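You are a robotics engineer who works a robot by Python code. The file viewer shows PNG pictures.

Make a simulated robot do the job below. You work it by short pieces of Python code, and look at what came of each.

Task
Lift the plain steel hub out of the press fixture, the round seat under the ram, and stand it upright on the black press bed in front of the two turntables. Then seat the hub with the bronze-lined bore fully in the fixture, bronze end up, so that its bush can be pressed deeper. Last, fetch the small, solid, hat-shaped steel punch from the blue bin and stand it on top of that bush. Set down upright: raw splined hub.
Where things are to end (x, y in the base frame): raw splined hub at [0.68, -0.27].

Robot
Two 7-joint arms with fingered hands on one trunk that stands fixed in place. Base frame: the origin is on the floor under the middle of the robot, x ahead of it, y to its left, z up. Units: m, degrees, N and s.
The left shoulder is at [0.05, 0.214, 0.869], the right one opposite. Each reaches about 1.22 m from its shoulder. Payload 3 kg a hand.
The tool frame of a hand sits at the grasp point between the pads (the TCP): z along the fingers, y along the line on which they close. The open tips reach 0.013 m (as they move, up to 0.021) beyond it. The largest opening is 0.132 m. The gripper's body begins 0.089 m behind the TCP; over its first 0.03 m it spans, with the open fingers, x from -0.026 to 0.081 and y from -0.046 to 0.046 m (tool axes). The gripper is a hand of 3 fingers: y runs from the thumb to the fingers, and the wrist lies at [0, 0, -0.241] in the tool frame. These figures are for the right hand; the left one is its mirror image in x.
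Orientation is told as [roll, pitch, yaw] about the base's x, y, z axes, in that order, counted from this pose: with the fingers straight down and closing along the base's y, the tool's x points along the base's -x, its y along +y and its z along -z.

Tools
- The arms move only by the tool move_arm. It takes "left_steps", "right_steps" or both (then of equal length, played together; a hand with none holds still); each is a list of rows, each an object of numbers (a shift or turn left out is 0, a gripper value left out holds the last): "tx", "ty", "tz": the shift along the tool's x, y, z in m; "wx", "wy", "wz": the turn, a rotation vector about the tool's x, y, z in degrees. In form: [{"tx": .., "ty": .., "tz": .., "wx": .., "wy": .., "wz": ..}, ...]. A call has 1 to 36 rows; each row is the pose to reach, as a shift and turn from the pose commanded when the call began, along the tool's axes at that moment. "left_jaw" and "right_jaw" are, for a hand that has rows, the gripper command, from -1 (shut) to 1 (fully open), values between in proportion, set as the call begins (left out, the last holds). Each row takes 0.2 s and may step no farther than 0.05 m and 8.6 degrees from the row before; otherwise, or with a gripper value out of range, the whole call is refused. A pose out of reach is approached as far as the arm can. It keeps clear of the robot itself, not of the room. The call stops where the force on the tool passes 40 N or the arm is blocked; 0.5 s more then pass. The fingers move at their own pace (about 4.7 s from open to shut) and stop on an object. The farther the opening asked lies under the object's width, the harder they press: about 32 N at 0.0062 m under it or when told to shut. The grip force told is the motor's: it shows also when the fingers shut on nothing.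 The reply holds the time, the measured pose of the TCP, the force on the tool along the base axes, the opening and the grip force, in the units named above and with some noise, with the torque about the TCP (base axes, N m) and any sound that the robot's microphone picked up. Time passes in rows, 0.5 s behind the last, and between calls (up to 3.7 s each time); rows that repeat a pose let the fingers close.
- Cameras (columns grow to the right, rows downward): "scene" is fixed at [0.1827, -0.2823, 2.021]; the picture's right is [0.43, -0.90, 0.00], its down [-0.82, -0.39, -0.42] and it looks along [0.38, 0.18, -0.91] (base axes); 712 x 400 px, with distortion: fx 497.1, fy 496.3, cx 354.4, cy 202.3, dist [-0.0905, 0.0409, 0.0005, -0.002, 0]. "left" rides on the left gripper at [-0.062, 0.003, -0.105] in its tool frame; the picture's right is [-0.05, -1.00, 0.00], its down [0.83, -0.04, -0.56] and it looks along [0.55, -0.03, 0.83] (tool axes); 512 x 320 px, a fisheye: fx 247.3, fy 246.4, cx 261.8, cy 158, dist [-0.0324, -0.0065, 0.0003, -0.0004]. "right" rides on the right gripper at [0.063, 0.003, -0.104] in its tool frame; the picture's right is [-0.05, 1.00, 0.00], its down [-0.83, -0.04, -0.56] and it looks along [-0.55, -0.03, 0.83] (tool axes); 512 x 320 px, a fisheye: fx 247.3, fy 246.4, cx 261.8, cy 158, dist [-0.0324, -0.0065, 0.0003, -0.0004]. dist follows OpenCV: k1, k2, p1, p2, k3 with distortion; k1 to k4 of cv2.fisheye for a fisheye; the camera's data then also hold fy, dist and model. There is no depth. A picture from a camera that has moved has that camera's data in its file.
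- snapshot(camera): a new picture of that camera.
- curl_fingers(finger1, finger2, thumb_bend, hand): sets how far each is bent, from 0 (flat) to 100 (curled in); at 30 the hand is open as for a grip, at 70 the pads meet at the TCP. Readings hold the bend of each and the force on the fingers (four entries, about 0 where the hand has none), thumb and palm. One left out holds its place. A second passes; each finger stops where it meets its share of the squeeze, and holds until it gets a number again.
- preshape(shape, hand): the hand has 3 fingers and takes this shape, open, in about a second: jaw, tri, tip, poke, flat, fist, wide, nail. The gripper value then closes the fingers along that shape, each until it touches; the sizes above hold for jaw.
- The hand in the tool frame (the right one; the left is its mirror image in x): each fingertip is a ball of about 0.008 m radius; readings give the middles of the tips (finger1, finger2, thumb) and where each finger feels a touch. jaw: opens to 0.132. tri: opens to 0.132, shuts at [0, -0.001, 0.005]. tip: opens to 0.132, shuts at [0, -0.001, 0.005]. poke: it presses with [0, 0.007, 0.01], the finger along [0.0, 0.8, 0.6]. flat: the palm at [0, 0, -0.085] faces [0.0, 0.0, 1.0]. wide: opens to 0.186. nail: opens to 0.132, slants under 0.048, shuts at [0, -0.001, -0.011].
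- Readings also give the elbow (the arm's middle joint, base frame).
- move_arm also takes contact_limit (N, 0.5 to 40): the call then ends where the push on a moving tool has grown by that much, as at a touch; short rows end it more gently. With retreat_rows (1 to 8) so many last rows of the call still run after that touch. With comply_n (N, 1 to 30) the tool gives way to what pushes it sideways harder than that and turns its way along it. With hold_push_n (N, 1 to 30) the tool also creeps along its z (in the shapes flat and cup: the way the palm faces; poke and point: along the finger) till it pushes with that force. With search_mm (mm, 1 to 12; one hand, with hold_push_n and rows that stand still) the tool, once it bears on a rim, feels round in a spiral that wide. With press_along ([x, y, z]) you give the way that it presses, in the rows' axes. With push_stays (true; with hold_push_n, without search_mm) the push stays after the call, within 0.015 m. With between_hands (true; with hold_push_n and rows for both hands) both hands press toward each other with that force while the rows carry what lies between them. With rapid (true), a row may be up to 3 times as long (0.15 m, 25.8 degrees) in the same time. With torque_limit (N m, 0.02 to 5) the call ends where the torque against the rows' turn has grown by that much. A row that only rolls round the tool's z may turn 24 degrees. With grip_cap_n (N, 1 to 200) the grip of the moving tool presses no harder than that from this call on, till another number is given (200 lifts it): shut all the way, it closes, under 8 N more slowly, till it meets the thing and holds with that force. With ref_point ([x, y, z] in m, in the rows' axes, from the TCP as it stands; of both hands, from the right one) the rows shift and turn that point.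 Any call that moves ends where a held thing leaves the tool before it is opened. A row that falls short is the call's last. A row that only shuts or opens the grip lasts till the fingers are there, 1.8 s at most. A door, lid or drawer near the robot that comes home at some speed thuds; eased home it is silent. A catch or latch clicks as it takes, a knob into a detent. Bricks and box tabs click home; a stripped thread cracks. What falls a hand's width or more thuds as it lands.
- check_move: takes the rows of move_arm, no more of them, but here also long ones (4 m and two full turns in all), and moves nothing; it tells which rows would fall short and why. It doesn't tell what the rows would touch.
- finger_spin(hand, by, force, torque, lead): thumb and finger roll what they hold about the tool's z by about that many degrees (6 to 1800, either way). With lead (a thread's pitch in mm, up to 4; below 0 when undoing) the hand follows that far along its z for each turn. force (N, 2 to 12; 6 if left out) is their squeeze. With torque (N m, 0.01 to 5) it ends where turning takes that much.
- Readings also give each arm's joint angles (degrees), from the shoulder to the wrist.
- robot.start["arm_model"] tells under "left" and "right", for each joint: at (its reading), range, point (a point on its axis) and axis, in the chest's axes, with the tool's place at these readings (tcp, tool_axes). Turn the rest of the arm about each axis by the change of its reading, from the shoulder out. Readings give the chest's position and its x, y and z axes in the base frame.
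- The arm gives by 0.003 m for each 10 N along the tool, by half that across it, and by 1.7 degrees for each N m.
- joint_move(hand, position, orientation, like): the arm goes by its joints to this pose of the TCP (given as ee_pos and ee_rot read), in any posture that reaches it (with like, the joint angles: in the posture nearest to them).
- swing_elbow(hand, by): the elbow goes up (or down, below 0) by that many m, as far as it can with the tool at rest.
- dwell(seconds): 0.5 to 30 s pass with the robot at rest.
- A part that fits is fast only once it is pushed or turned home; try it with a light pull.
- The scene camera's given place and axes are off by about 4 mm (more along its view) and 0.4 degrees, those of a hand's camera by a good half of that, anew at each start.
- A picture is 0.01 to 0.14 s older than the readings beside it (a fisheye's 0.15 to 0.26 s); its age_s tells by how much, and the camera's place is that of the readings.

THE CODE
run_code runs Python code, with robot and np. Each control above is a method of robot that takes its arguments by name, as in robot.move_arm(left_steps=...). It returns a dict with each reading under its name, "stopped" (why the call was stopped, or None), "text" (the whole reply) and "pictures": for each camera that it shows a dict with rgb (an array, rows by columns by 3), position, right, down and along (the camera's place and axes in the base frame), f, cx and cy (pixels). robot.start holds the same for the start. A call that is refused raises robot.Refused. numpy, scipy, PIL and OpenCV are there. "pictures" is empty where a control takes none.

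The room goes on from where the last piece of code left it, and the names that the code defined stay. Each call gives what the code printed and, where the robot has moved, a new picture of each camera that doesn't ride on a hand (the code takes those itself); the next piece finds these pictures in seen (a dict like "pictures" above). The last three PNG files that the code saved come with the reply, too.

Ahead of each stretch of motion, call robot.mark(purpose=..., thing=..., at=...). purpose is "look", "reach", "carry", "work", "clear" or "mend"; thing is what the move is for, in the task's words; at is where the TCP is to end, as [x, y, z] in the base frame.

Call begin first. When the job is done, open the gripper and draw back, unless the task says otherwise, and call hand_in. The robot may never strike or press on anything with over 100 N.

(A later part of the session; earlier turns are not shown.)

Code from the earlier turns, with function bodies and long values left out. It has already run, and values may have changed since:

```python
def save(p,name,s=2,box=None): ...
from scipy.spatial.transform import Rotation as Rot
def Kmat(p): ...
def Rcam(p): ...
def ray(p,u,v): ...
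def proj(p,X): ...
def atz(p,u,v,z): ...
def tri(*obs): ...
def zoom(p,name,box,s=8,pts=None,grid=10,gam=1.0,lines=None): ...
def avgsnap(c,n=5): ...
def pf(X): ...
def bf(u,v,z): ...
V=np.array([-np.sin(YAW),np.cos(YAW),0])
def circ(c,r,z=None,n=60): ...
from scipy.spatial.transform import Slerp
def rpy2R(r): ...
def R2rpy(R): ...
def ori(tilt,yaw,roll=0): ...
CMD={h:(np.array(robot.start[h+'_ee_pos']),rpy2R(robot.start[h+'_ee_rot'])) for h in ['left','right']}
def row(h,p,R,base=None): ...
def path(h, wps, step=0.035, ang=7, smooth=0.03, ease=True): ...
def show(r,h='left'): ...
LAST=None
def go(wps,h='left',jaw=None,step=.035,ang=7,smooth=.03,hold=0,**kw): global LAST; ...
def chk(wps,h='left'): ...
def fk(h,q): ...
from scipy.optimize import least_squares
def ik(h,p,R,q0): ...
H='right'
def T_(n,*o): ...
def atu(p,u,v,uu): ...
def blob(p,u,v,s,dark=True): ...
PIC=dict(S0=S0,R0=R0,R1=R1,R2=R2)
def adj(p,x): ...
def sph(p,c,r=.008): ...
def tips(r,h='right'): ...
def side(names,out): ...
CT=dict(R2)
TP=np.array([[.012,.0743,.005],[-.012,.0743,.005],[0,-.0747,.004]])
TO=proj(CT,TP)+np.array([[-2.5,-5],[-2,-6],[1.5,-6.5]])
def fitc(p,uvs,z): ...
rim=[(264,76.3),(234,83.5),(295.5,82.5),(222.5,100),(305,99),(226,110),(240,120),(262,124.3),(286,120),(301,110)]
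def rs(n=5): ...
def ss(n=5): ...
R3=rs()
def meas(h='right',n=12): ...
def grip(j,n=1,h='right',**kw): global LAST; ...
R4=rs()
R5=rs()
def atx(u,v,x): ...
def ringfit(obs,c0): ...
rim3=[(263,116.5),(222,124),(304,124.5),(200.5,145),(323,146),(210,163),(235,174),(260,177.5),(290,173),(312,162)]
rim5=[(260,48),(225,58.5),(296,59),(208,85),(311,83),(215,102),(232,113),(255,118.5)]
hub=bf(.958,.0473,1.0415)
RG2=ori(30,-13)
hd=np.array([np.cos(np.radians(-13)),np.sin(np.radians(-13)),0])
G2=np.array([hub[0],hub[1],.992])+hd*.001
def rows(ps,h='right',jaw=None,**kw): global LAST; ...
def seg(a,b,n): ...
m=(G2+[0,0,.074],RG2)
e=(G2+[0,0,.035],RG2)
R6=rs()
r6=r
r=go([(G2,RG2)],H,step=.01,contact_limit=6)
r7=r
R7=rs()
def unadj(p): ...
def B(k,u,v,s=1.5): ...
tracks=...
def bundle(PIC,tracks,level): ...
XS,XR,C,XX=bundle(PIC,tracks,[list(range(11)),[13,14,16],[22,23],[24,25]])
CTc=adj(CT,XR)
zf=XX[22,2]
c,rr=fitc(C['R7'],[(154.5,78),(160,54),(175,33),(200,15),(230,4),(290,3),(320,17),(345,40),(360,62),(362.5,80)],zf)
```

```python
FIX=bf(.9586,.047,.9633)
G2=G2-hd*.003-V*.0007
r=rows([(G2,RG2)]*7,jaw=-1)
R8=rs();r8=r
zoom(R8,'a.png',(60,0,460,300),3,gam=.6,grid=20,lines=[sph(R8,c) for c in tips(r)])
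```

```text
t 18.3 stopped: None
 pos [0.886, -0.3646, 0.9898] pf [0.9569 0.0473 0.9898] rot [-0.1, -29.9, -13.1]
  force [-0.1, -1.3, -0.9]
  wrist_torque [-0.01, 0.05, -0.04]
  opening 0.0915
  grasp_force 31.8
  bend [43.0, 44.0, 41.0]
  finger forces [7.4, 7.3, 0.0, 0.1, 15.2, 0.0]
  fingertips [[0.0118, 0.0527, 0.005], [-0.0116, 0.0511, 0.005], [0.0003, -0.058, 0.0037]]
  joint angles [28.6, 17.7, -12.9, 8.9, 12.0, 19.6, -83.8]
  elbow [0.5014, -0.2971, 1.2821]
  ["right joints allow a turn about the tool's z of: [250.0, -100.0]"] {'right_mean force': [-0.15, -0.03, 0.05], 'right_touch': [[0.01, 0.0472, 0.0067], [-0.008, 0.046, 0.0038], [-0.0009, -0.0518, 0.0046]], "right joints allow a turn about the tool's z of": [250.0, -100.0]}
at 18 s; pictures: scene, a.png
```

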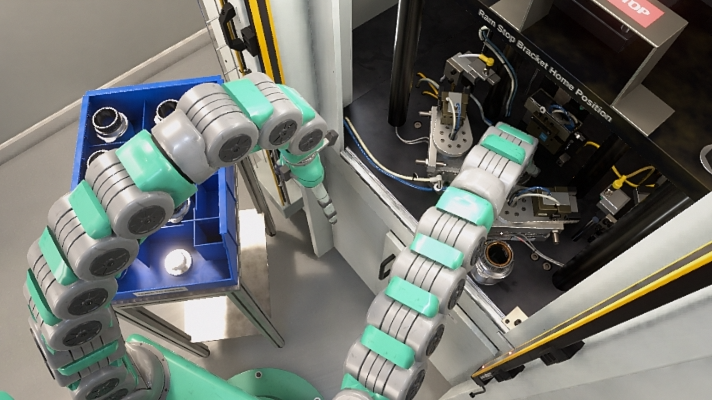

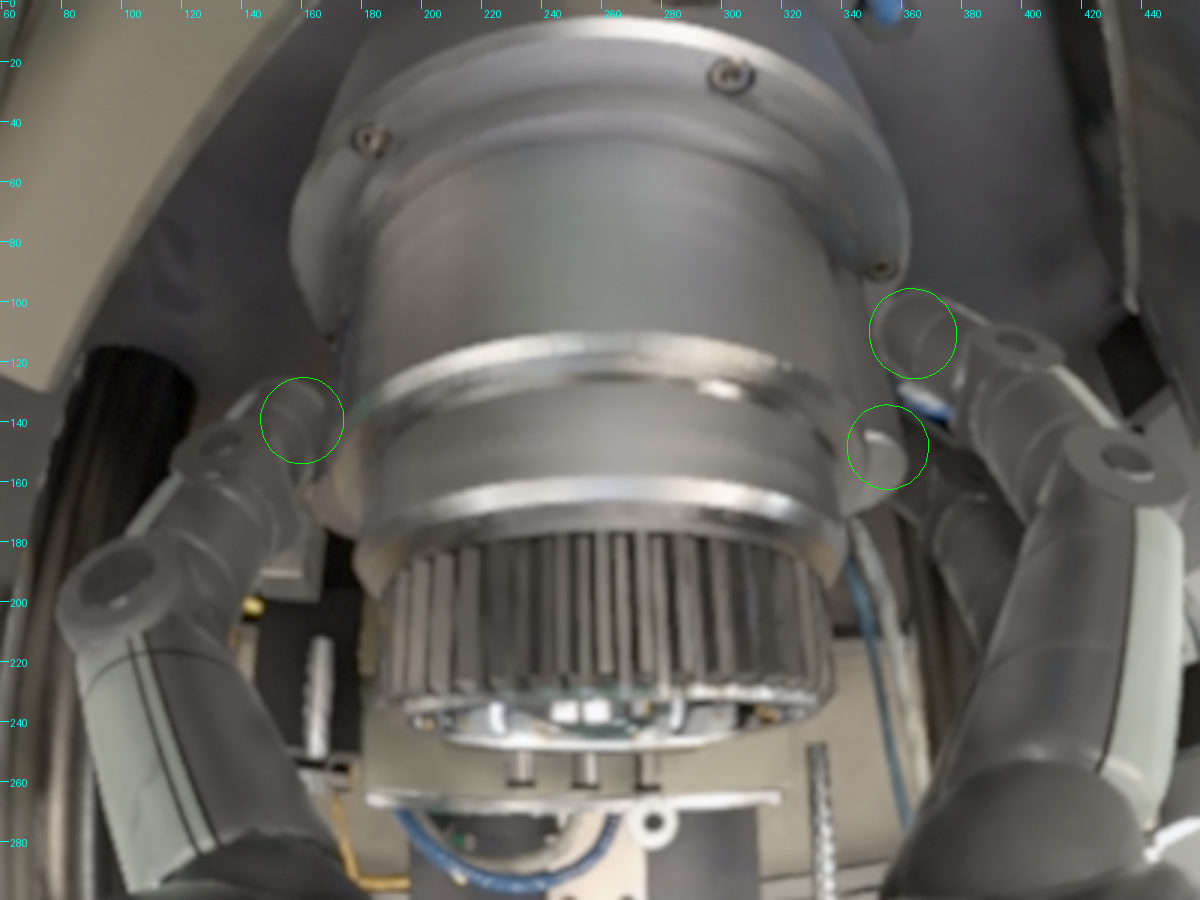

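```python
r=rows([(G2,RG2)]*2+seg((G2,RG2),(G2+[0,0,.004],RG2),2)+[(G2+[0,0,.004],RG2)]*2)
R9=rs()
zoom(R9,'a.png',(60,0,460,300),3,gam=.6,grid=20,lines=[sph(R9,c) for c in tips(r)])
```

```text
t 19.6 stopped: None
 pos [0.885, -0.3653, 0.9903] pf [0.9563 0.0463 0.9903] rot [-0.1, -29.8, -13.1]
  force [-1.5, 0.8, -10.4]
  wrist_torque [0.04, 0.08, -0.04]
  opening 0.0859
  grasp_force 31.7
  bend [43.0, 44.0, 43.0]
  finger forces [16.2, 16.0, 0.1, 0.1, 31.6, 0.1]
  fingertips [[0.012, 0.0523, 0.0055], [-0.0128, 0.0499, 0.0051], [0.0004, -0.0577, 0.0033]]
  joint angles [28.6, 17.8, -12.9, 8.7, 11.8, 19.8, -83.7]
  elbow [0.502, -0.2971, 1.279]
  ["right joints allow a turn about the tool's z of: [250.0, -100.0]"] {'right_mean force': [-0.77, 0.28, -9.29], 'right_touch': [[0.0092, 0.0484, 0.0062], [-0.0103, 0.0462, 0.0047], [-0.0015, -0.0519, 0.0044]], "right joints allow a turn about the tool's z of": [250.0, -100.0]}
at 20 s; pictures: scene, a.png
```

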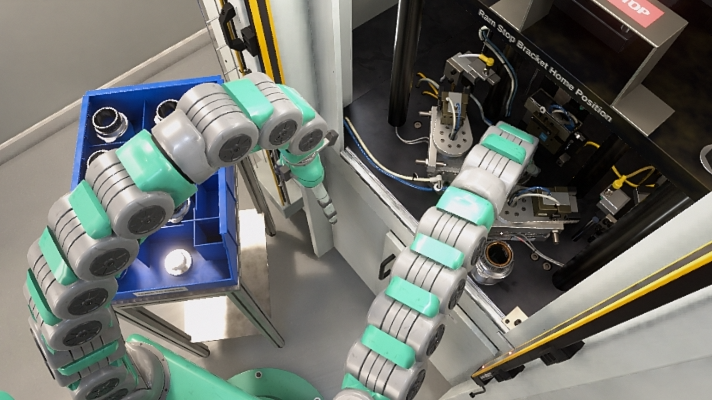

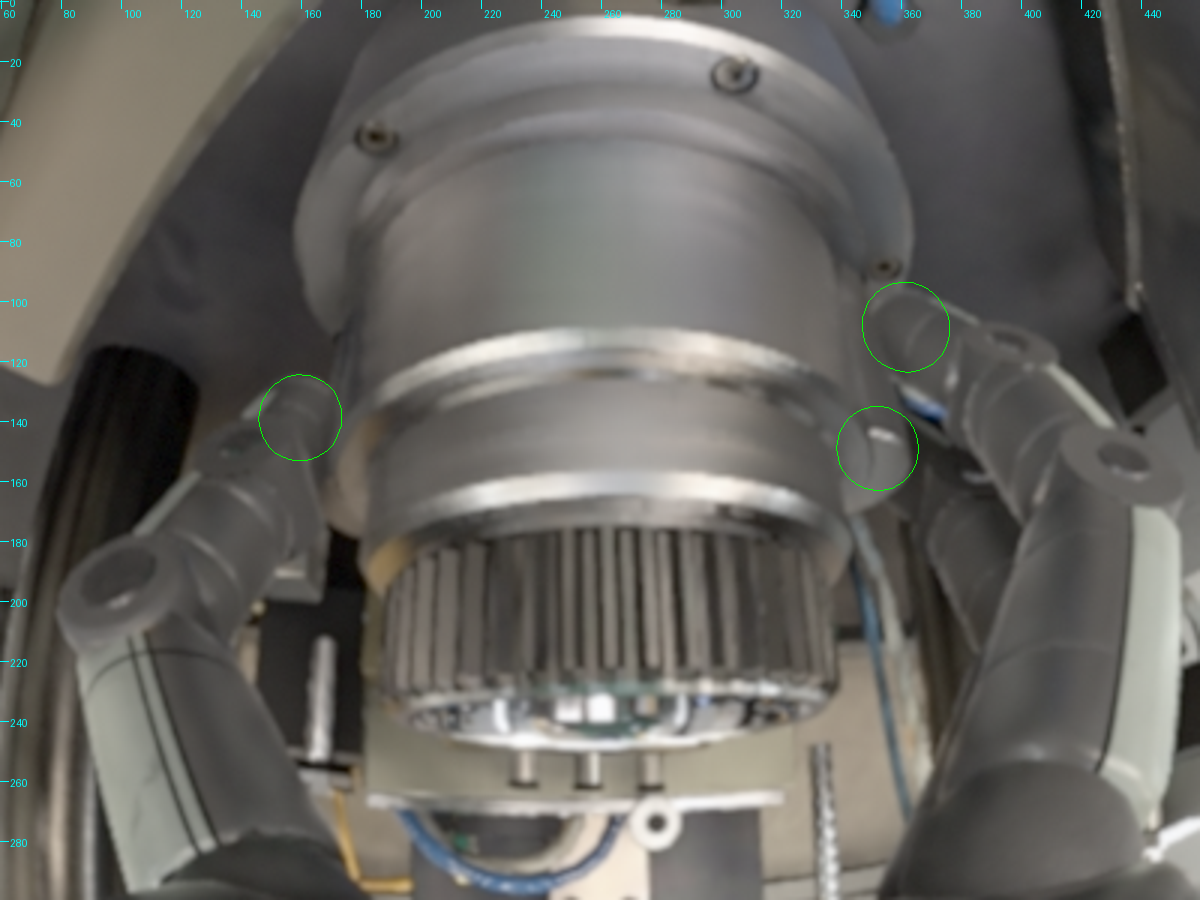

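```python
r=rows(seg(CMD[H],(G2+[0,0,.012],RG2),4)+[(G2+[0,0,.012],RG2)]*1)
R10=rs()
zoom(R10,'a.png',(60,0,460,300),3,gam=.6,grid=20,lines=[sph(R10,c) for c in tips(r)])
```

```text
t 21.1 stopped: None
 pos [0.8853, -0.3648, 1.0035] pf [0.9564 0.0469 1.0035] rot [-0.1, -29.8, -13.0]
  force [0.7, -0.5, -18.1]
  wrist_torque [0.03, 0.02, 0.0]
  opening 0.0859
  grasp_force 32.1
  bend [43.0, 44.0, 43.0]
  finger forces [17.6, 15.9, 0.0, 0.1, 33.3, 0.0]
  fingertips [[0.012, 0.0523, 0.0055], [-0.0117, 0.0513, 0.0065], [0.0004, -0.0577, 0.0033]]
  joint angles [28.5, 17.6, -12.7, 8.4, 11.8, 20.4, -83.7]
  elbow [0.5002, -0.296, 1.2837]
  ["right joints allow a turn about the tool's z of: [250.0, -100.0]"] {'right_touch': [[0.0103, 0.048, 0.0066], [-0.0101, 0.0462, 0.0058], [-0.0021, -0.052, 0.0042]], "right joints allow a turn about the tool's z of": [250.0, -100.0]}
at 21 s; pictures: scene, a.png
```

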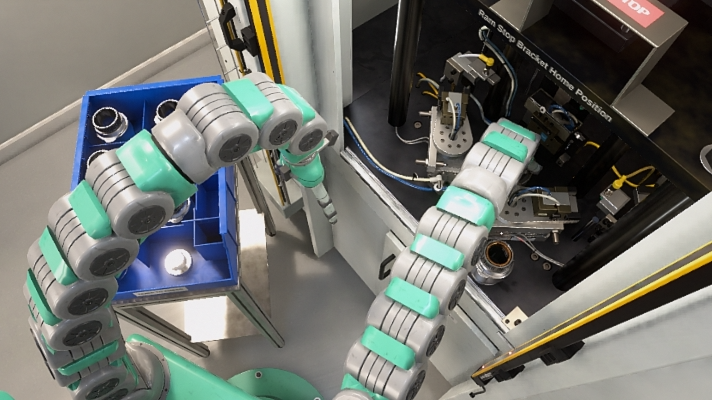

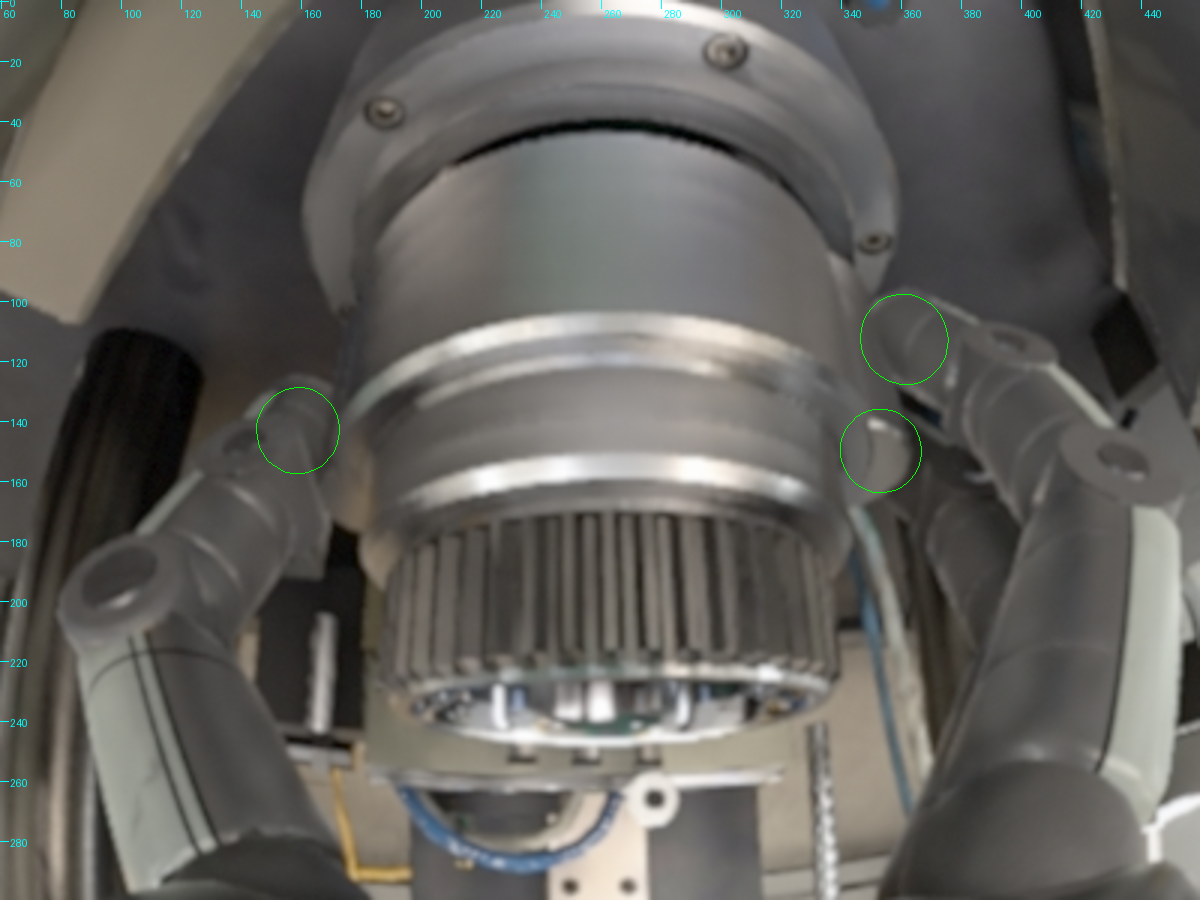

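```python
r=go([(G2+[0,0,.032],RG2)],H,step=.004)
R11=rs()
def col(p,u=260,w=3): return np.asarray(p['rgb'])[:,u-w:u+w+1].mean((1,2))
def shift(a,b,v0,v1,u=260):
    A=col(a,u);Bc=col(b,u);vs=np.arange(v0,v1);ds=np.arange(-15,15,.1)
    return round(ds[np.argmax([np.corrcoef(A[v0:v1],np.interp(vs+d,np.arange(320),Bc))[0,1] for d in ds])],1)
for a,b in [(R8,R9),(R8,R10),(R8,R11)]: print(shift(a,b,95,135),shift(a,b,145,175))
zoom(R11,'a.png',(60,0,460,300),3,gam=.6,grid=20)
```

```text
t 22.6 stopped: None
 pos [0.8856, -0.3642, 1.0257] pf [0.9564 0.0475 1.0257] rot [0.6, -30.0, -13.3]
  force [0.7, 0.8, -10.9]
  wrist_torque [0.33, -0.1, -0.1]
  opening 0.0637
  grasp_force 32.2
  bend [50.0, 53.0, 50.0]
  finger forces [14.4, 24.2, 0.0, 0.1, 28.9, 0.0]
  fingertips [[0.0127, 0.0412, 0.0054], [-0.0126, 0.0378, 0.0054], [0.0001, -0.0425, 0.0036]]
  joint angles [28.4, 17.6, -12.2, 7.6, 11.7, 21.4, -83.6]
  elbow [0.4968, -0.3018, 1.2944]
  ["right joints allow a turn about the tool's z of: [260.0, -90.0]"] {'right_touch': [[0.0121, 0.0373, 0.0061], [-0.01, 0.0336, 0.0055], [-0.0014, -0.0365, 0.0047]], "right joints allow a turn about the tool's z of": [260.0, -90.0]}
-1.4 -1.9
-2.6 -7.2
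7.0 -15.0
at 23 s; pictures: scene, a.png
```

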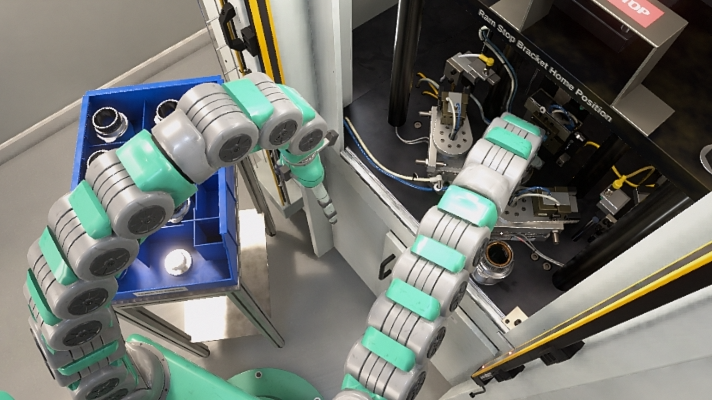

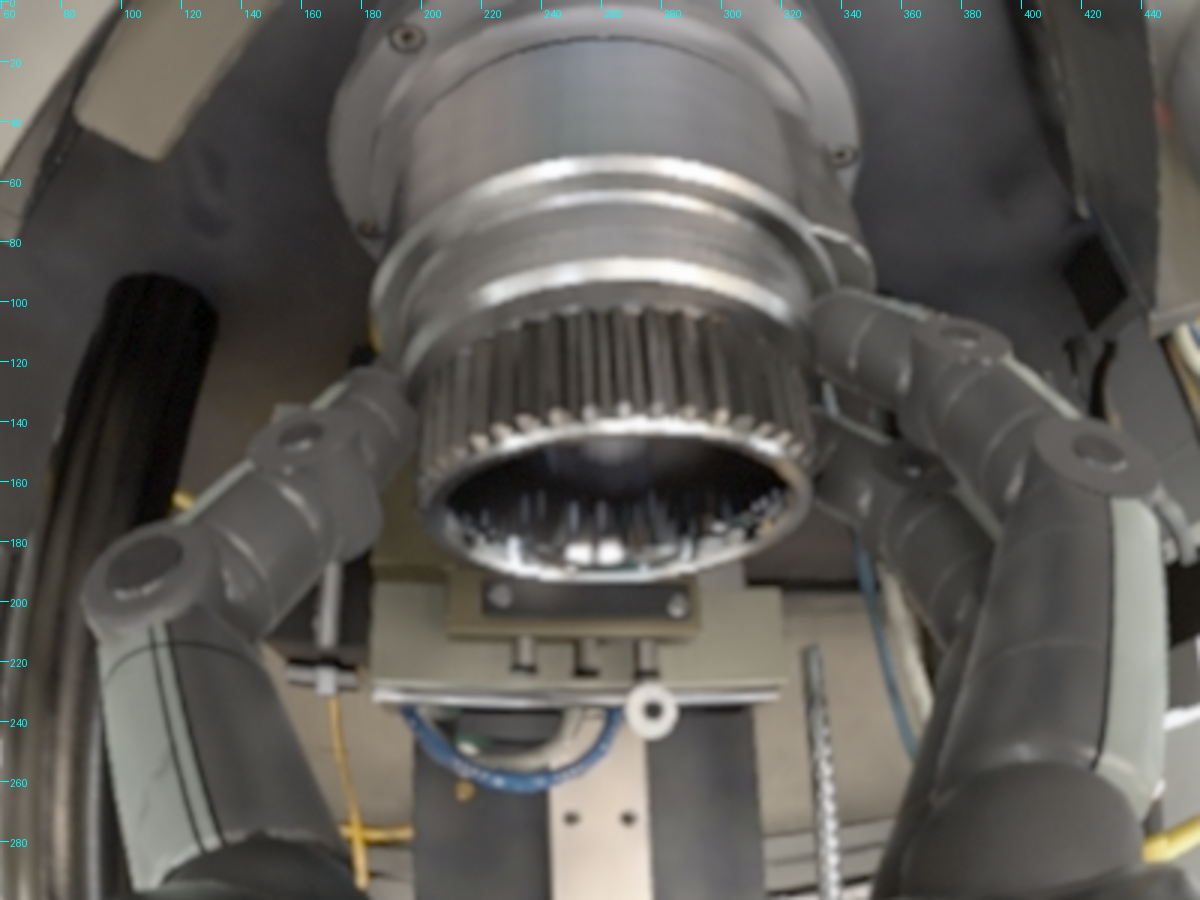

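```python
r11=r
r=robot.dwell(seconds=1.5);show(r,H)
R12=rs()
print(shift(R11,R12,45,75),shift(R11,R12,80,105),shift(R11,R12,135,155),shift(R11,R12,140,165,215),shift(R11,R12,135,160,310))
zoom(R12,'a.png',(140,0,390,210),6,gam=.6,grid=20,lines=[sph(R12,c) for c in tips(r)]+[proj(R12,circ(FIX,rr,zz)) for rr,zz in [(.0296,1.0401),(.0442,1.0043),(.053,.9633)]])
```

```text
t 24.1 stopped: None
 pos [0.8852, -0.3644, 1.0256] pf [0.9561 0.0472 1.0256] rot [0.6, -30.0, -13.6]
  force [2.0, 0.8, -9.5]
  wrist_torque [0.43, -0.09, -0.1]
  opening 0.0641
  grasp_force 31.8
  bend [50.0, 52.0, 50.0]
  finger forces [16.4, 23.6, 0.0, 0.0, 30.9, 0.0]
  fingertips [[0.0127, 0.0412, 0.0054], [-0.0117, 0.0382, 0.005], [0.0001, -0.0425, 0.0036]]
  joint angles [28.4, 17.6, -12.1, 7.6, 11.9, 21.4, -83.7]
  elbow [0.4968, -0.3018, 1.2944]
  [] {'right_mean force': [1.2, 0.89, -9.74], 'right_touch': [[0.0125, 0.038, 0.0075], [-0.0099, 0.0339, 0.0059], [-0.0006, -0.0364, 0.005]]}
-0.4 -0.6 -1.2 -0.9 -1.2
at 24 s; pictures: scene, a.png
```

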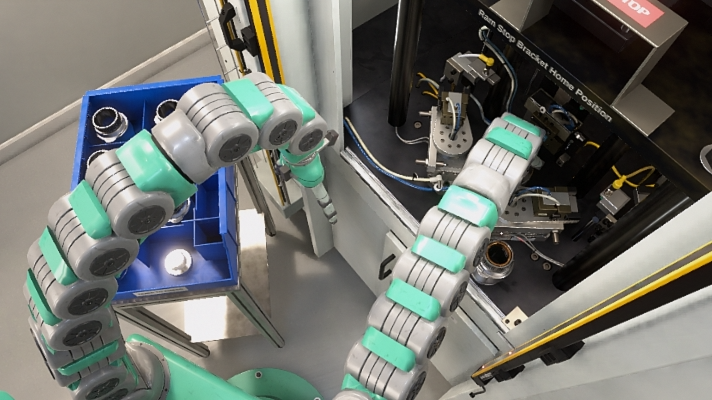

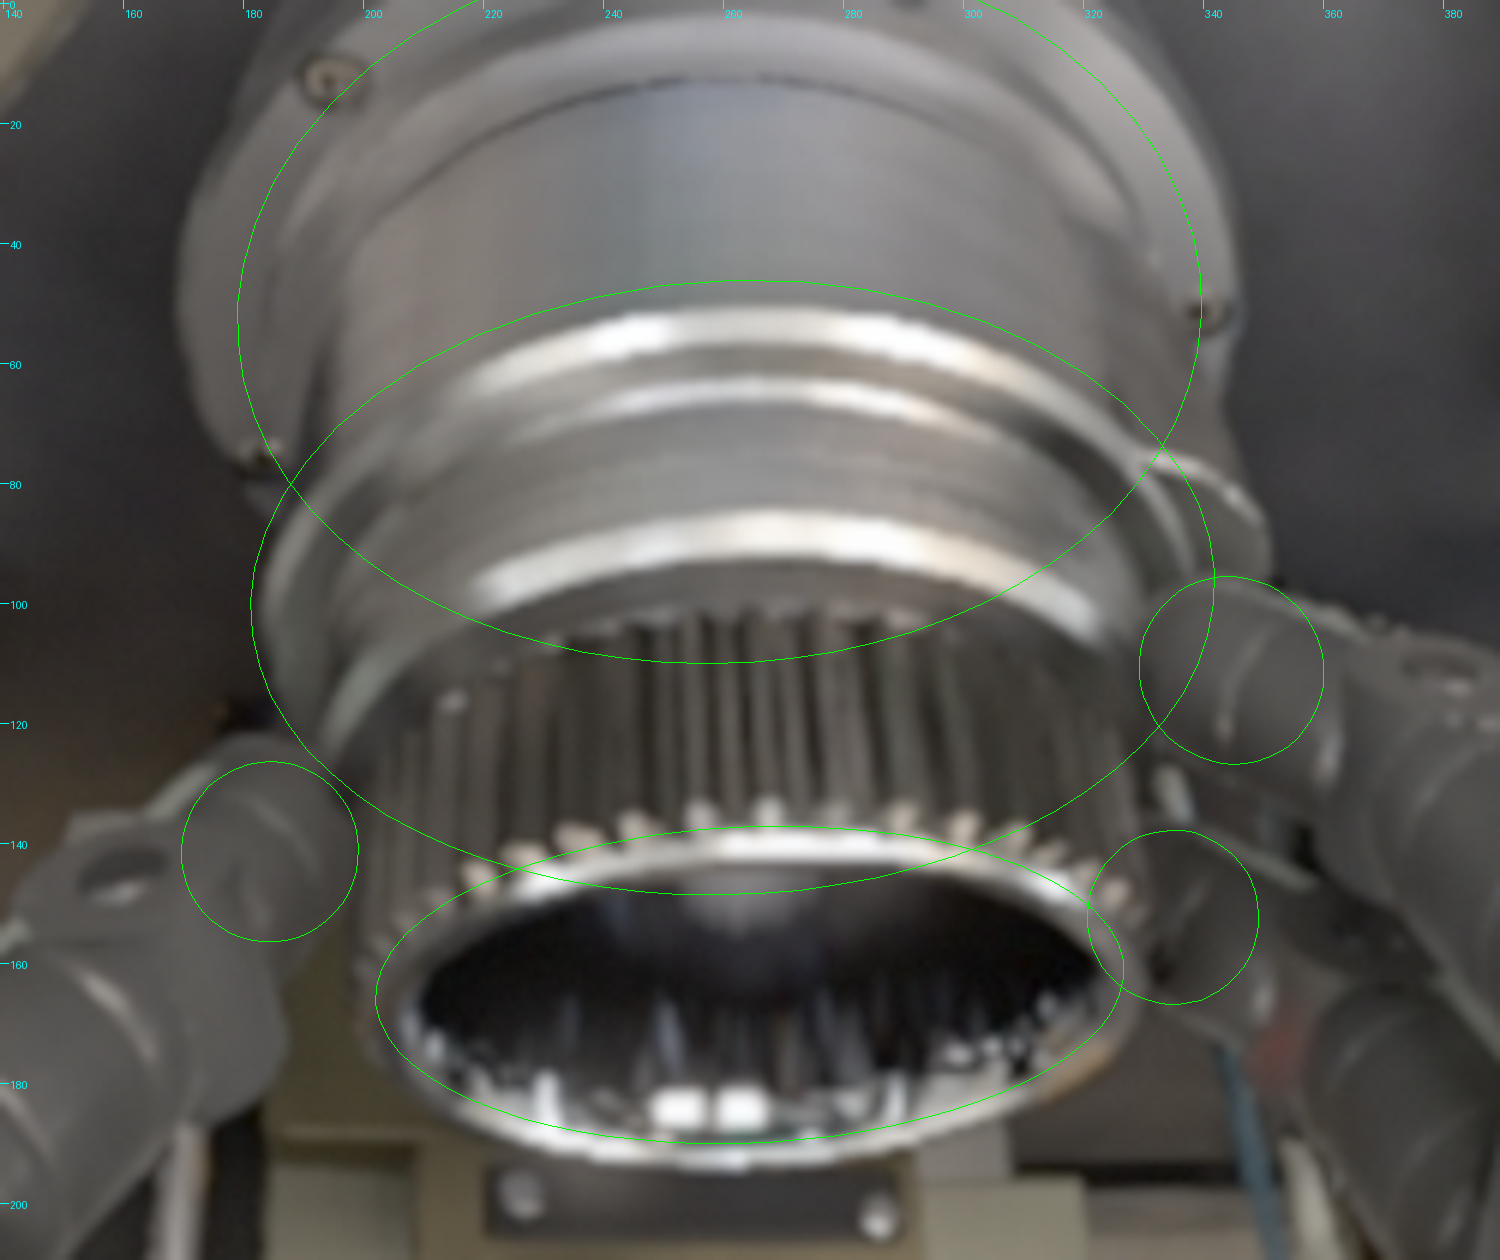

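```python
for p,uv,z in [(R12,[(328,74.5),(338,77),(346,82),(351,91),(350,98)],1.0043),(C['R6'],[(334,77),(342,82),(348.5,92),(346,101),(334,111)],1.0043),(C['R3'],[(329,61),(341,66),(348,74),(350,81),(346,91),(337,98)],1.0043),(C['R7'],[(349,138),(358,141),(363.5,149),(358,160),(342,167)],1.0043)]:
    ds=[(pf(atz(p,u,v,z))-pf(FIX))[:2] for u,v in uv];print([(round(np.hypot(*d),4),round(np.degrees(np.arctan2(d[1],d[0])))) for d in ds])
for tilt,yaw in [(30,-43),(30,-48),(25,-43),(20,-43),(20,-25),(15,-20)]:
    Rq=ori(tilt,yaw);g=bf(.955,.047,.988);print(tilt,yaw)
    chk([(g+[0,0,.035],Rq),(g,Rq),(g+[0,0,.05],Rq),(bf(.935,.058,1.10),Rq),(bf(.745,.05,1.10),Rq)],H)
```

```text
[(np.float64(0.0418), 141), (np.float64(0.0452), 135), (np.float64(0.0478), 128), (np.float64(0.0494), 119), (np.float64(0.0489), 112)]
[(np.float64(0.0421), 129), (np.float64(0.0452), 122), (np.float64(0.0485), 112), (np.float64(0.0482), 102), (np.float64(0.044), 90)]
[(np.float64(0.0431), 126), (np.float64(0.0473), 118), (np.float64(0.0496), 110), (np.float64(0.0504), 103), (np.float64(0.0487), 94), (np.float64(0.0446), 86)]
[(np.float64(0.0418), 129), (np.float64(0.0452), 123), (np.float64(0.0482), 112), (np.float64(0.0484), 98), (np.float64(0.0431), 87)]
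30 -43
every row is in reach
right fingertips at the last pose, as now bent (base frame): [[0.718, -0.236, 1.089], [0.731, -0.253, 1.101], [0.669, -0.304, 1.096]]
30 -48
every row is in reach
right fingertips at the last pose, as now bent (base frame): [[0.721, -0.238, 1.089], [0.733, -0.256, 1.101], [0.666, -0.301, 1.096]]
25 -43
right hand would fall short: row 4 (row 4: the arm can't take that pose from this posture; short by 0.021 m and 0.0 degrees; another posture of the arm reaches the last pose)
right fingertips at the last pose, as now bent (base frame): [[0.718, -0.236, 1.09], [0.731, -0.253, 1.1], [0.669, -0.304, 1.096]]
20 -43
right hand would fall short: row 1, 3, 4 (row 1: the arm can't take that pose from this posture; short by 0.0 m and 3.0 degrees; another posture of the arm reaches the last pose)
right fingertips at the last pose, as now bent (base frame): [[0.717, -0.235, 1.09], [0.731, -0.253, 1.099], [0.668, -0.303, 1.095]]
20 -25
right hand would fall short: row 4 (row 4: the arm can't take that pose from this posture; short by 0.066 m and 0.0 degrees; another posture of the arm reaches the last pose)
right fingertips at the last pose, as now bent (base frame): [[0.705, -0.231, 1.09], [0.724, -0.243, 1.099], [0.68, -0.31, 1.095]]
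15 -20
right hand would fall short: row 1, 2, 3, 4 (row 1: the arm can't take that pose from this posture; short by 0.0 m and 4.0 degrees; another posture of the arm reaches the last pose)
right fingertips at the last pose, as now bent (base frame): [[0.7, -0.23, 1.091], [0.721, -0.24, 1.098], [0.683, -0.312, 1.095]]
at 24 s; pictures: scene
```

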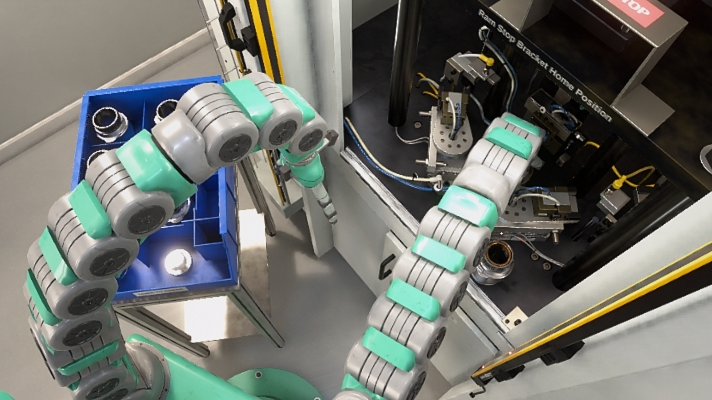

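```python
def hdv(y): return np.array([np.cos(np.radians(y)),np.sin(np.radians(y)),0])
RG3=ori(30,-41);hd=hdv(-41)
G3=np.array([FIX[0],FIX[1],.9885])-hd*.004
robot.mark(purpose='mend',thing='plain steel hub (raw splined hub)',at=G3.round(3).tolist())
a=(CMD[H][0]-[0,0,.002],RG2);m=(G3+[0,0,.031],RG3)
r=rows(seg(CMD[H],a,3)+seg(a,m,7)+seg(m,(G3+[0,0,.006],RG3),4)+seg((G3+[0,0,.006],RG3),(G3,RG3),2),jaw=0.8)
R13=rs();r13=r
zoom(R13,'a.png',(60,0,460,300),4,gam=.6,grid=20,lines=[sph(R13,c) for c in tips(r)]+[proj(R13,circ(FIX,rr,zz)) for rr,zz in [(.0296,1.0401),(.0442,1.0043),(.053,.9633)]])
print(pf(G3))
```

```text
t 29.9 stopped: None
 pos [0.8854, -0.3642, 0.9888] pf [0.9562 0.0474 0.9888] rot [-0.2, -30.1, -40.7]
  force [-0.3, 0.0, 0.4]
  wrist_torque [-0.02, -0.02, 0.01]
  opening 0.1195
  grasp_force 0.1
  bend [34.0, 34.0, 34.0]
  finger forces [0.0, 0.0, 0.0, 0.0, 0.0, 0.1]
  fingertips [[0.0119, 0.0669, 0.0046], [-0.0117, 0.0678, 0.0053], [-0.0001, -0.0682, 0.0035]]
  joint angles [25.8, 20.0, -14.6, 5.2, -6.3, 24.6, -45.9]
  elbow [0.5257, -0.2635, 1.2521]
  ["right joints allow a turn about the tool's z of: [220.0, -120.0]"] {"right joints allow a turn about the tool's z of": [220.0, -120.0]}
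[0.9548 0.0481 0.9885]
at 30 s; pictures: scene, a.png
```

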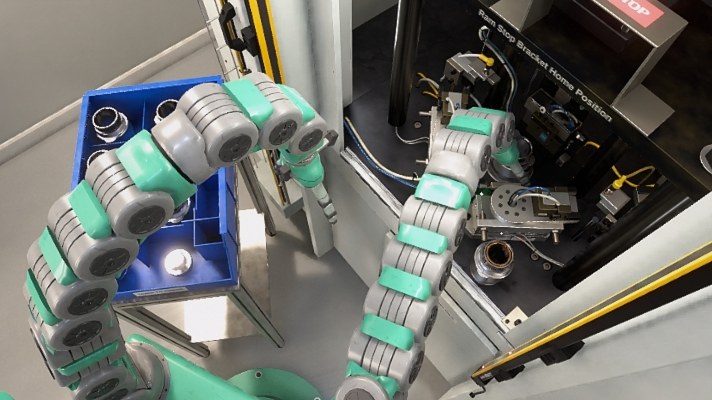

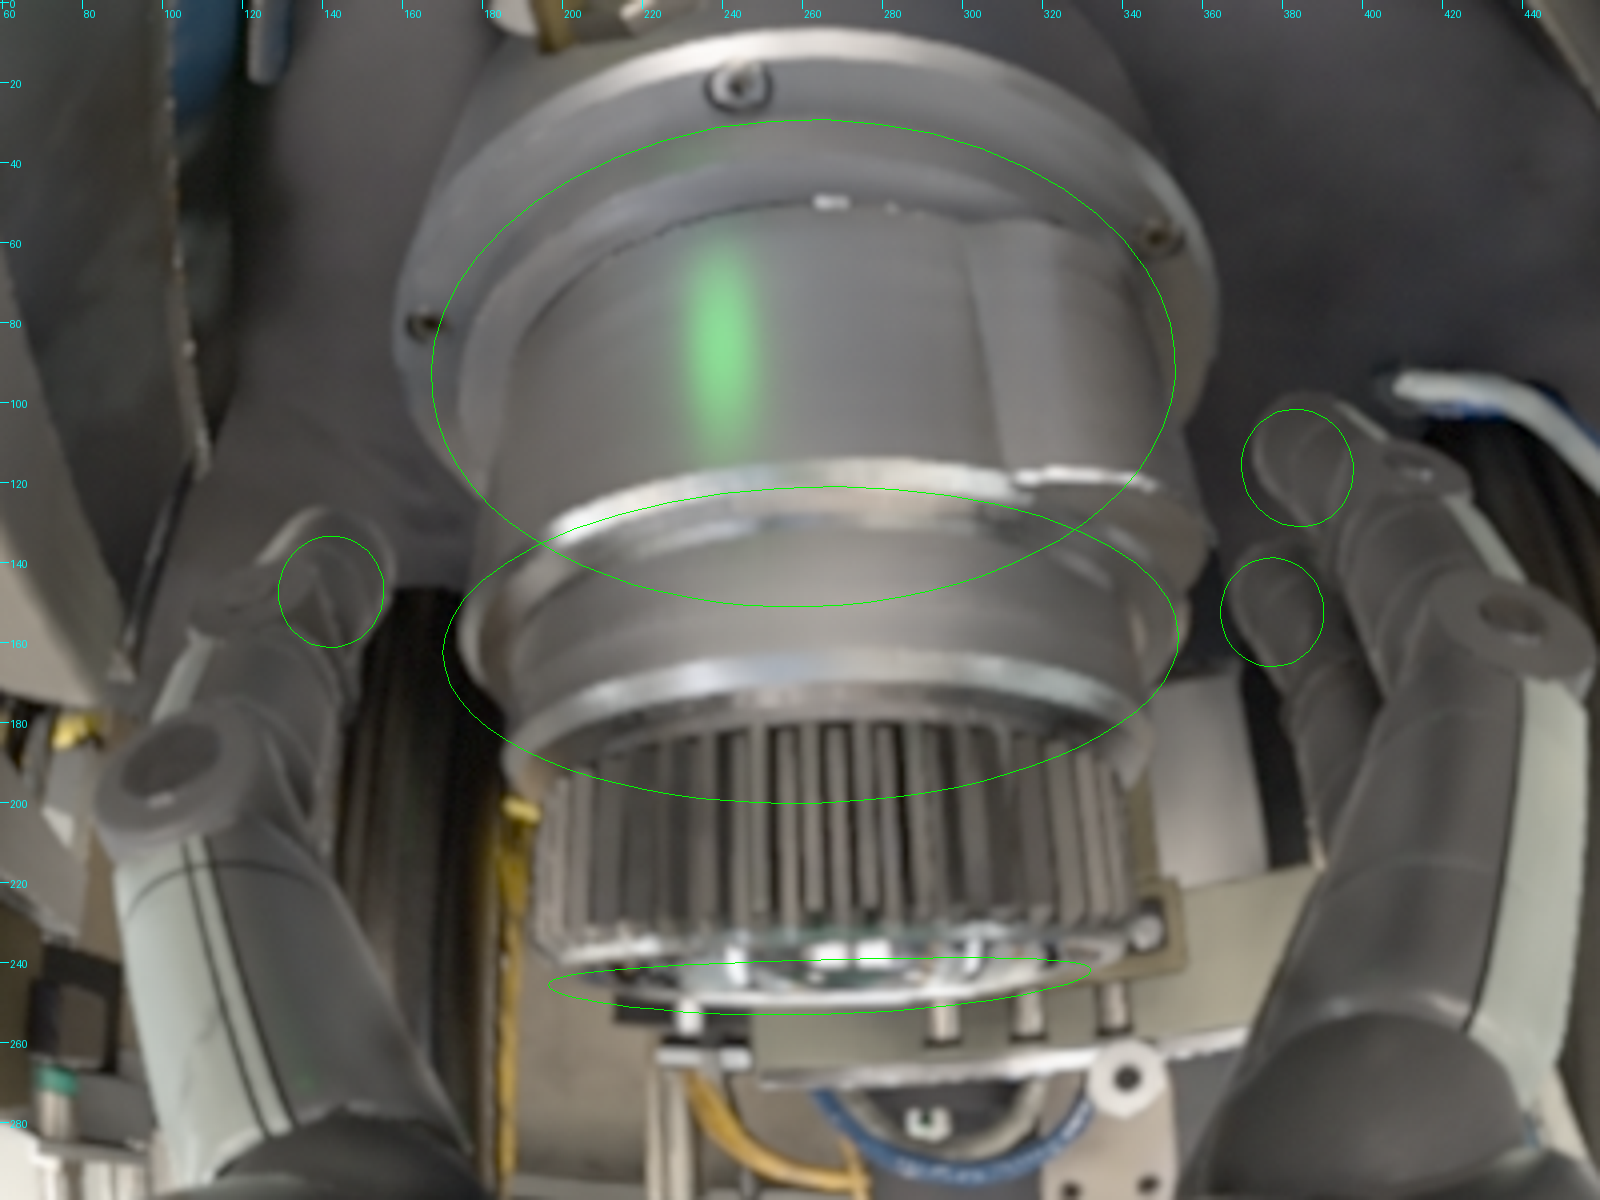

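```python
def camat(p,pos,R):
    q=dict(p);q['position']=pos+R@CTc['position'];q['right'],q['down'],q['along']=(R@Rcam(CTc)).T;return q
a0=np.arctan2(*(XX[22]-FIX)[[1,0]])
SCR=[FIX+.0531*np.array([np.cos(a0+k*np.pi/3),np.sin(a0+k*np.pi/3),0]) for k in range(6)]
def locate(p,r,obs):
    p0=np.array(r['right_ee_pos']);R0_=rpy2R(r['right_ee_rot']);X=np.array([o[0] for o in obs]);uv=np.array([o[1] for o in obs])
    mk=lambda x:camat(p,p0+x[:3],Rot.from_rotvec(x[3:]).as_matrix()@R0_)
    s=least_squares(lambda x:np.r_[(proj(mk(x),X)-uv).ravel()/.6,x[3:]/np.radians(.2)],np.zeros(6),x_scale=.001)
    print('TCP by picture',pf(p0+s.x[:3]),'minus reading',pf(s.x[:3]),np.degrees(s.x[3:]),'res',(s.fun[:-3]*.6).round(1));return mk(s.x),p0+s.x[:3]
q13,_=locate(R13,r13,[(SCR[0],blob(R13,348.5,58.5,1.5)),(SCR[1],blob(R13,244,21,1.5)),(SCR[2],blob(R13,166,80.5,1.5)),(XX[11],blob(R13,341,269,2))])
locate(R8,r8,[(SCR[0],blob(R8,353,89,1.5)),(SCR[1],blob(R8,303,25,1.5)),(SCR[2],blob(R8,183.5,46,1.5)),(XX[11],blob(R8,277,273.5,2))])
locate(R10,dict(right_ee_pos=[0.8853,-0.3648,1.0035],right_ee_rot=[-.1,-29.8,-13]),[(SCR[0],blob(R10,351,80,1.5)),(SCR[1],blob(R10,301,16.5,1.5)),(SCR[2],blob(R10,187.5,37,1.5)),(XX[11],blob(R10,277.5,266,2))])
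locate(R11,r11,[(SCR[0],blob(R11,340,51,1.5)),(SCR[3],blob(R11,182.5,75,1.5)),(SCR[2],blob(R11,194.5,12,1.5)),(XX[11],blob(R11,277,236,2))])
c,rr=fitc(q13,[(268,114),(230,118),(200,128),(180,143),(174,157),(300,115.5)],1.0043);print(pf(c),rr)
```

```text
TCP by picture [0.9598 0.0468 0.9892] minus reading [ 0.0036 -0.0007  0.0004] [-0.1331  0.1072  0.2828] res [-0.1 -0.1 -0.3  0.1  0.1  0.   0.7 -0.1]
TCP by picture [0.9609 0.0487 0.9892] minus reading [ 0.004   0.0013 -0.0006] [-0.0147 -0.1986  0.2222] res [ 1.1 -0.4 -1.3  0.   0.8  0.2 -0.2  0.6]
TCP by picture [0.9599 0.0474 0.9969] minus reading [ 0.0036  0.0005 -0.0066] [ 0.0976 -0.1996  0.152 ] res [ 1.1  0.6 -1.7  0.5  0.6 -1.   0.4  0.3]
TCP by picture [0.9596 0.0478 1.0236] minus reading [ 0.0032  0.0003 -0.0021] [ 0.077  -0.0729  0.0179] res [ 0.1 -0.3  0.3 -1.2 -0.1  0.9 -0.1  0.6]
[0.9615 0.0477 1.0043] 0.044366223359566775
at 30 s; pictures: none, as the robot has not moved
```

```python
G3=G3-hd*.0015+V*.0005
r=rows([(G3,RG3)]*10,jaw=-1)
R14=rs();r14=r
def normals(r):
    Rw=ori(30,0)
    if len(r.get('right_touch',[]))==3:
        for c,t in zip(r['right_fingertips'],r['right_touch']):
            if t is not None and len(t)==3: print('   c',(Rw@np.array(c)*1000).round(1),'n',(Rw@(np.array(t)-c)*1000).round(1))
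normals(r)
zoom(R14,'a.png',(60,0,460,300),3,gam=.6,grid=20)
```

```text
t 32.3 stopped: None
 pos [0.8858, -0.3612, 0.9879] pf [0.9553 0.0503 0.9879] rot [0.0, -29.9, -40.6]
  force [0.4, 0.7, -0.2]
  wrist_torque [0.05, 0.04, 0.08]
  opening 0.0776
  grasp_force 32.2
  bend [47.0, 46.0, 46.0]
  finger forces [15.5, 15.3, 0.0, 0.0, 29.9, 0.0]
  fingertips [[0.0117, 0.0471, 0.0049], [-0.0126, 0.048, 0.0049], [-0.0003, -0.0495, 0.0031]]
  joint angles [25.7, 19.9, -14.6, 5.2, -6.1, 24.6, -45.9]
  elbow [0.5284, -0.2599, 1.2545]
  ["right joints allow a turn about the tool's z of: [220.0, -120.0]"] {'right_mean force': [0.25, 0.32, 0.34], 'right_touch': [[0.0102, 0.0405, 0.0055], [-0.0119, 0.0425, 0.0057], [0.0, -0.044, 0.0034]], "right joints allow a turn about the tool's z of": [220.0, -120.0]}
   c [ -7.7  47.1 -10.1] n [ 1.6 -6.6  0.2]
   c [13.4 48.   2.1] n [-0.2 -5.5 -1. ]
   c [  1.8 -49.5  -2.5] n [-0.1  5.5 -0.4]
at 32 s; pictures: scene, a.png
```

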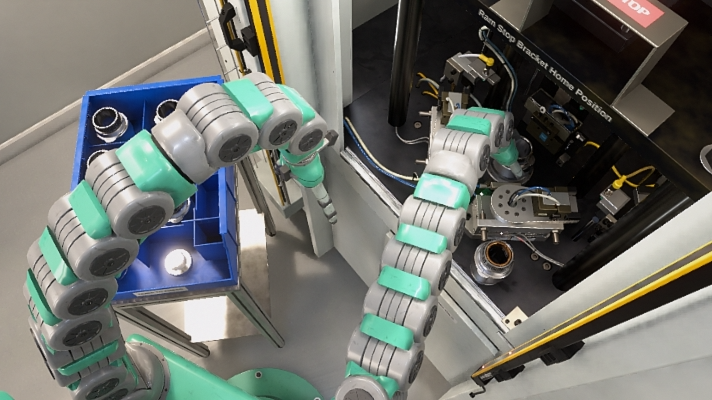

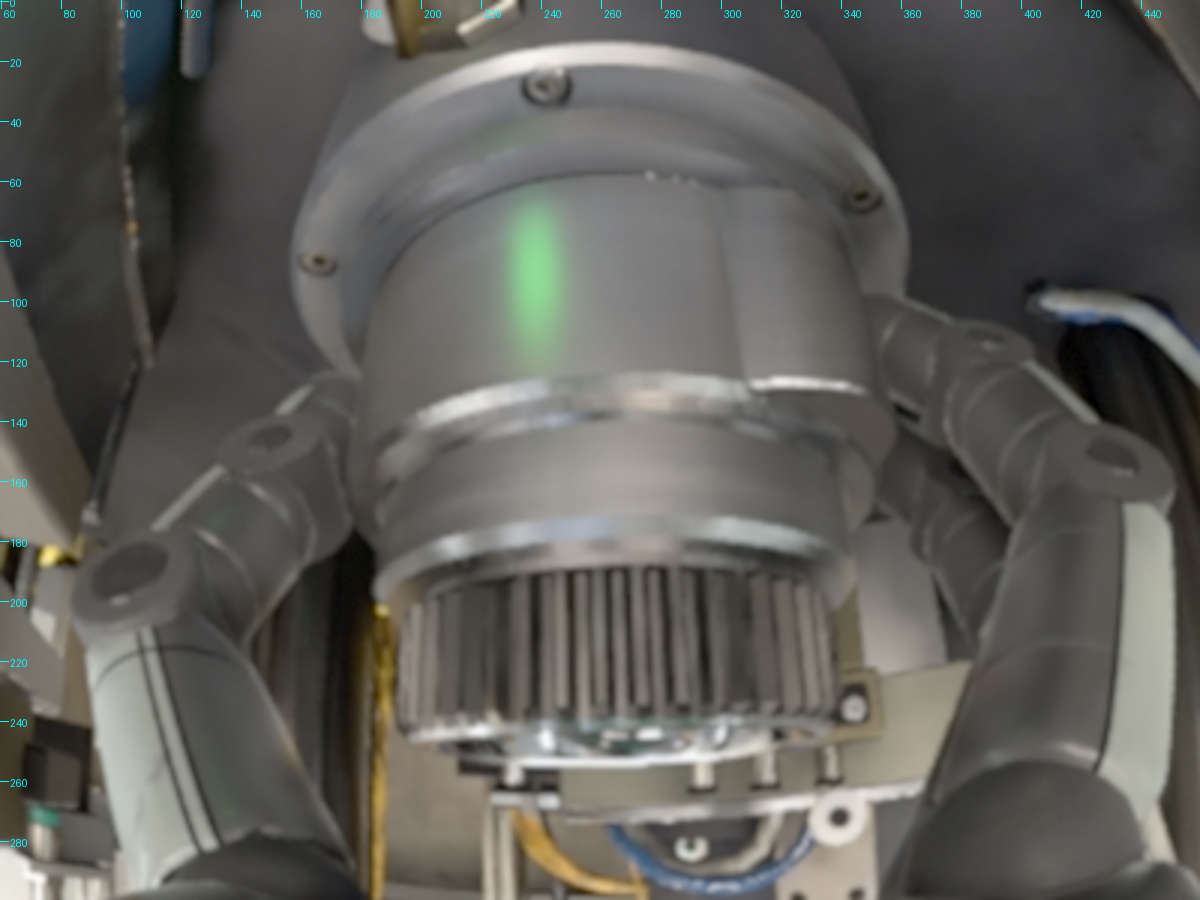

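```python
robot.mark(purpose='carry',thing='plain steel hub (raw splined hub)',at=[0.685,-0.27,0.972])
r=go([(G3+[0,0,.02],RG3)],H,step=.003,hold=2)
R15=rs();r15=r;normals(r)
print(shift(R14,R15,110,145),shift(R14,R15,160,195))
zoom(R15,'a.png',(60,0,460,300),3,gam=.6,grid=20)
```

```text
t 34.4 stopped: None
 pos [0.8842, -0.3614, 1.0071] pf [0.9539 0.0495 1.0071] rot [-0.1, -29.8, -40.7]
  force [0.3, -0.8, -17.0]
  wrist_torque [0.06, 0.04, -0.01]
  opening 0.0778
  grasp_force 31.9
  bend [47.0, 46.0, 46.0]
  finger forces [15.7, 16.1, 0.0, 0.0, 32.0, 0.0]
  fingertips [[0.0117, 0.0471, 0.0049], [-0.0114, 0.0482, 0.0066], [-0.0003, -0.0495, 0.0031]]
  joint angles [25.4, 20.0, -14.2, 4.3, -6.3, 25.8, -46.6]
  elbow [0.5246, -0.2594, 1.2585]
  ["right joints allow a turn about the tool's z of: [220.0, -120.0]"] {'right_mean force': [0.14, -0.12, -16.96], 'right_touch': [[0.01, 0.0413, 0.0054], [-0.0114, 0.0433, 0.0062], [0.0003, -0.0437, 0.0043]], "right joints allow a turn about the tool's z of": [220.0, -120.0]}
   c [ -7.7  47.1 -10.1] n [ 1.7 -5.8  0.4]
   c [13.2 48.2 -0. ] n [-0.2 -4.9  0.3]
   c [  1.8 -49.5  -2.5] n [ 0.1  5.8 -1.3]
-9.4 0.9
at 34 s; pictures: scene, a.png
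```

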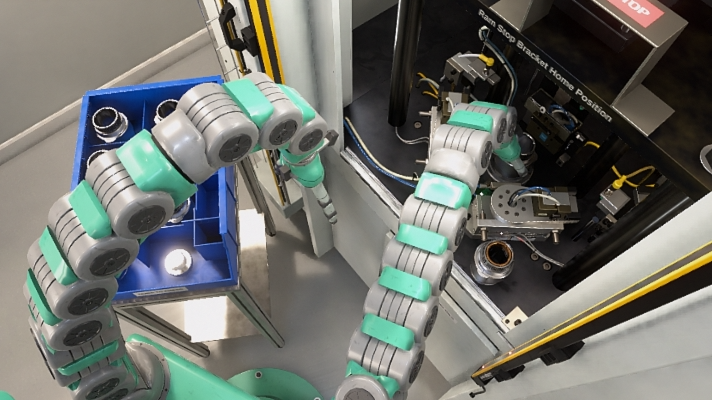

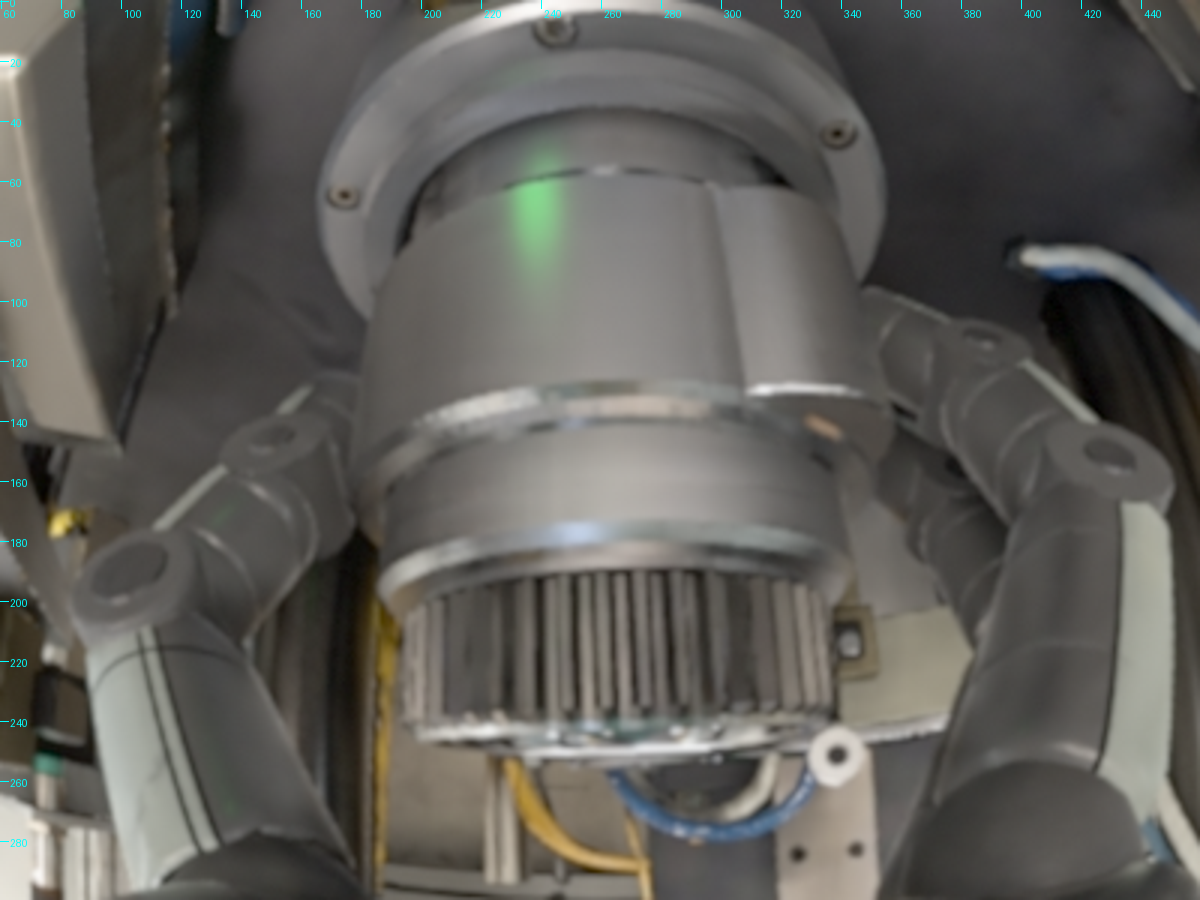

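```python
r=go([(G3+[0,0,.058],RG3)],H,step=.006)
R16=rs();r16=r;normals(r)
def hubshift(a,b): return [shift(a,b,50,66,225),shift(a,b,160,200),shift(a,b,225,262,225)]
print(hubshift(R15,R16))
zoom(R16,'a.png',(60,0,460,300),3,gam=.6,grid=20)
```

```text
t 36.5 stopped: None
 pos [0.8834, -0.3593, 1.0457] pf [0.9523 0.051  1.0457] rot [0.2, -30.0, -40.7]
  force [0.4, -0.1, -18.1]
  wrist_torque [0.08, 0.07, 0.01]
  opening 0.0778
  grasp_force 32.4
  bend [47.0, 46.0, 46.0]
  finger forces [15.9, 16.2, 0.0, 0.0, 32.3, 0.0]
  fingertips [[0.0117, 0.0471, 0.0049], [-0.0114, 0.0482, 0.0066], [0.0003, -0.0502, 0.0038]]
  joint angles [24.8, 20.5, -13.5, 2.0, -7.3, 28.4, -48.2]
  elbow [0.5285, -0.2627, 1.2687]
  ["right joints allow a turn about the tool's z of: [240.0, -120.0]"] {'right_touch': [[0.0097, 0.0413, 0.0064], [-0.0119, 0.0427, 0.0056], [-0.0003, -0.0441, 0.0036]], "right joints allow a turn about the tool's z of": [240.0, -120.0]}
   c [ -7.7  47.1 -10.1] n [ 2.5 -5.8 -0.3]
   c [13.2 48.2 -0. ] n [-0.1 -5.5  1.1]
   c [  1.6 -50.2  -3.4] n [0.4 6.1 0.5]
[np.float64(0.6), np.float64(1.8), np.float64(1.1)]
at 36 s; pictures: scene, a.png
```

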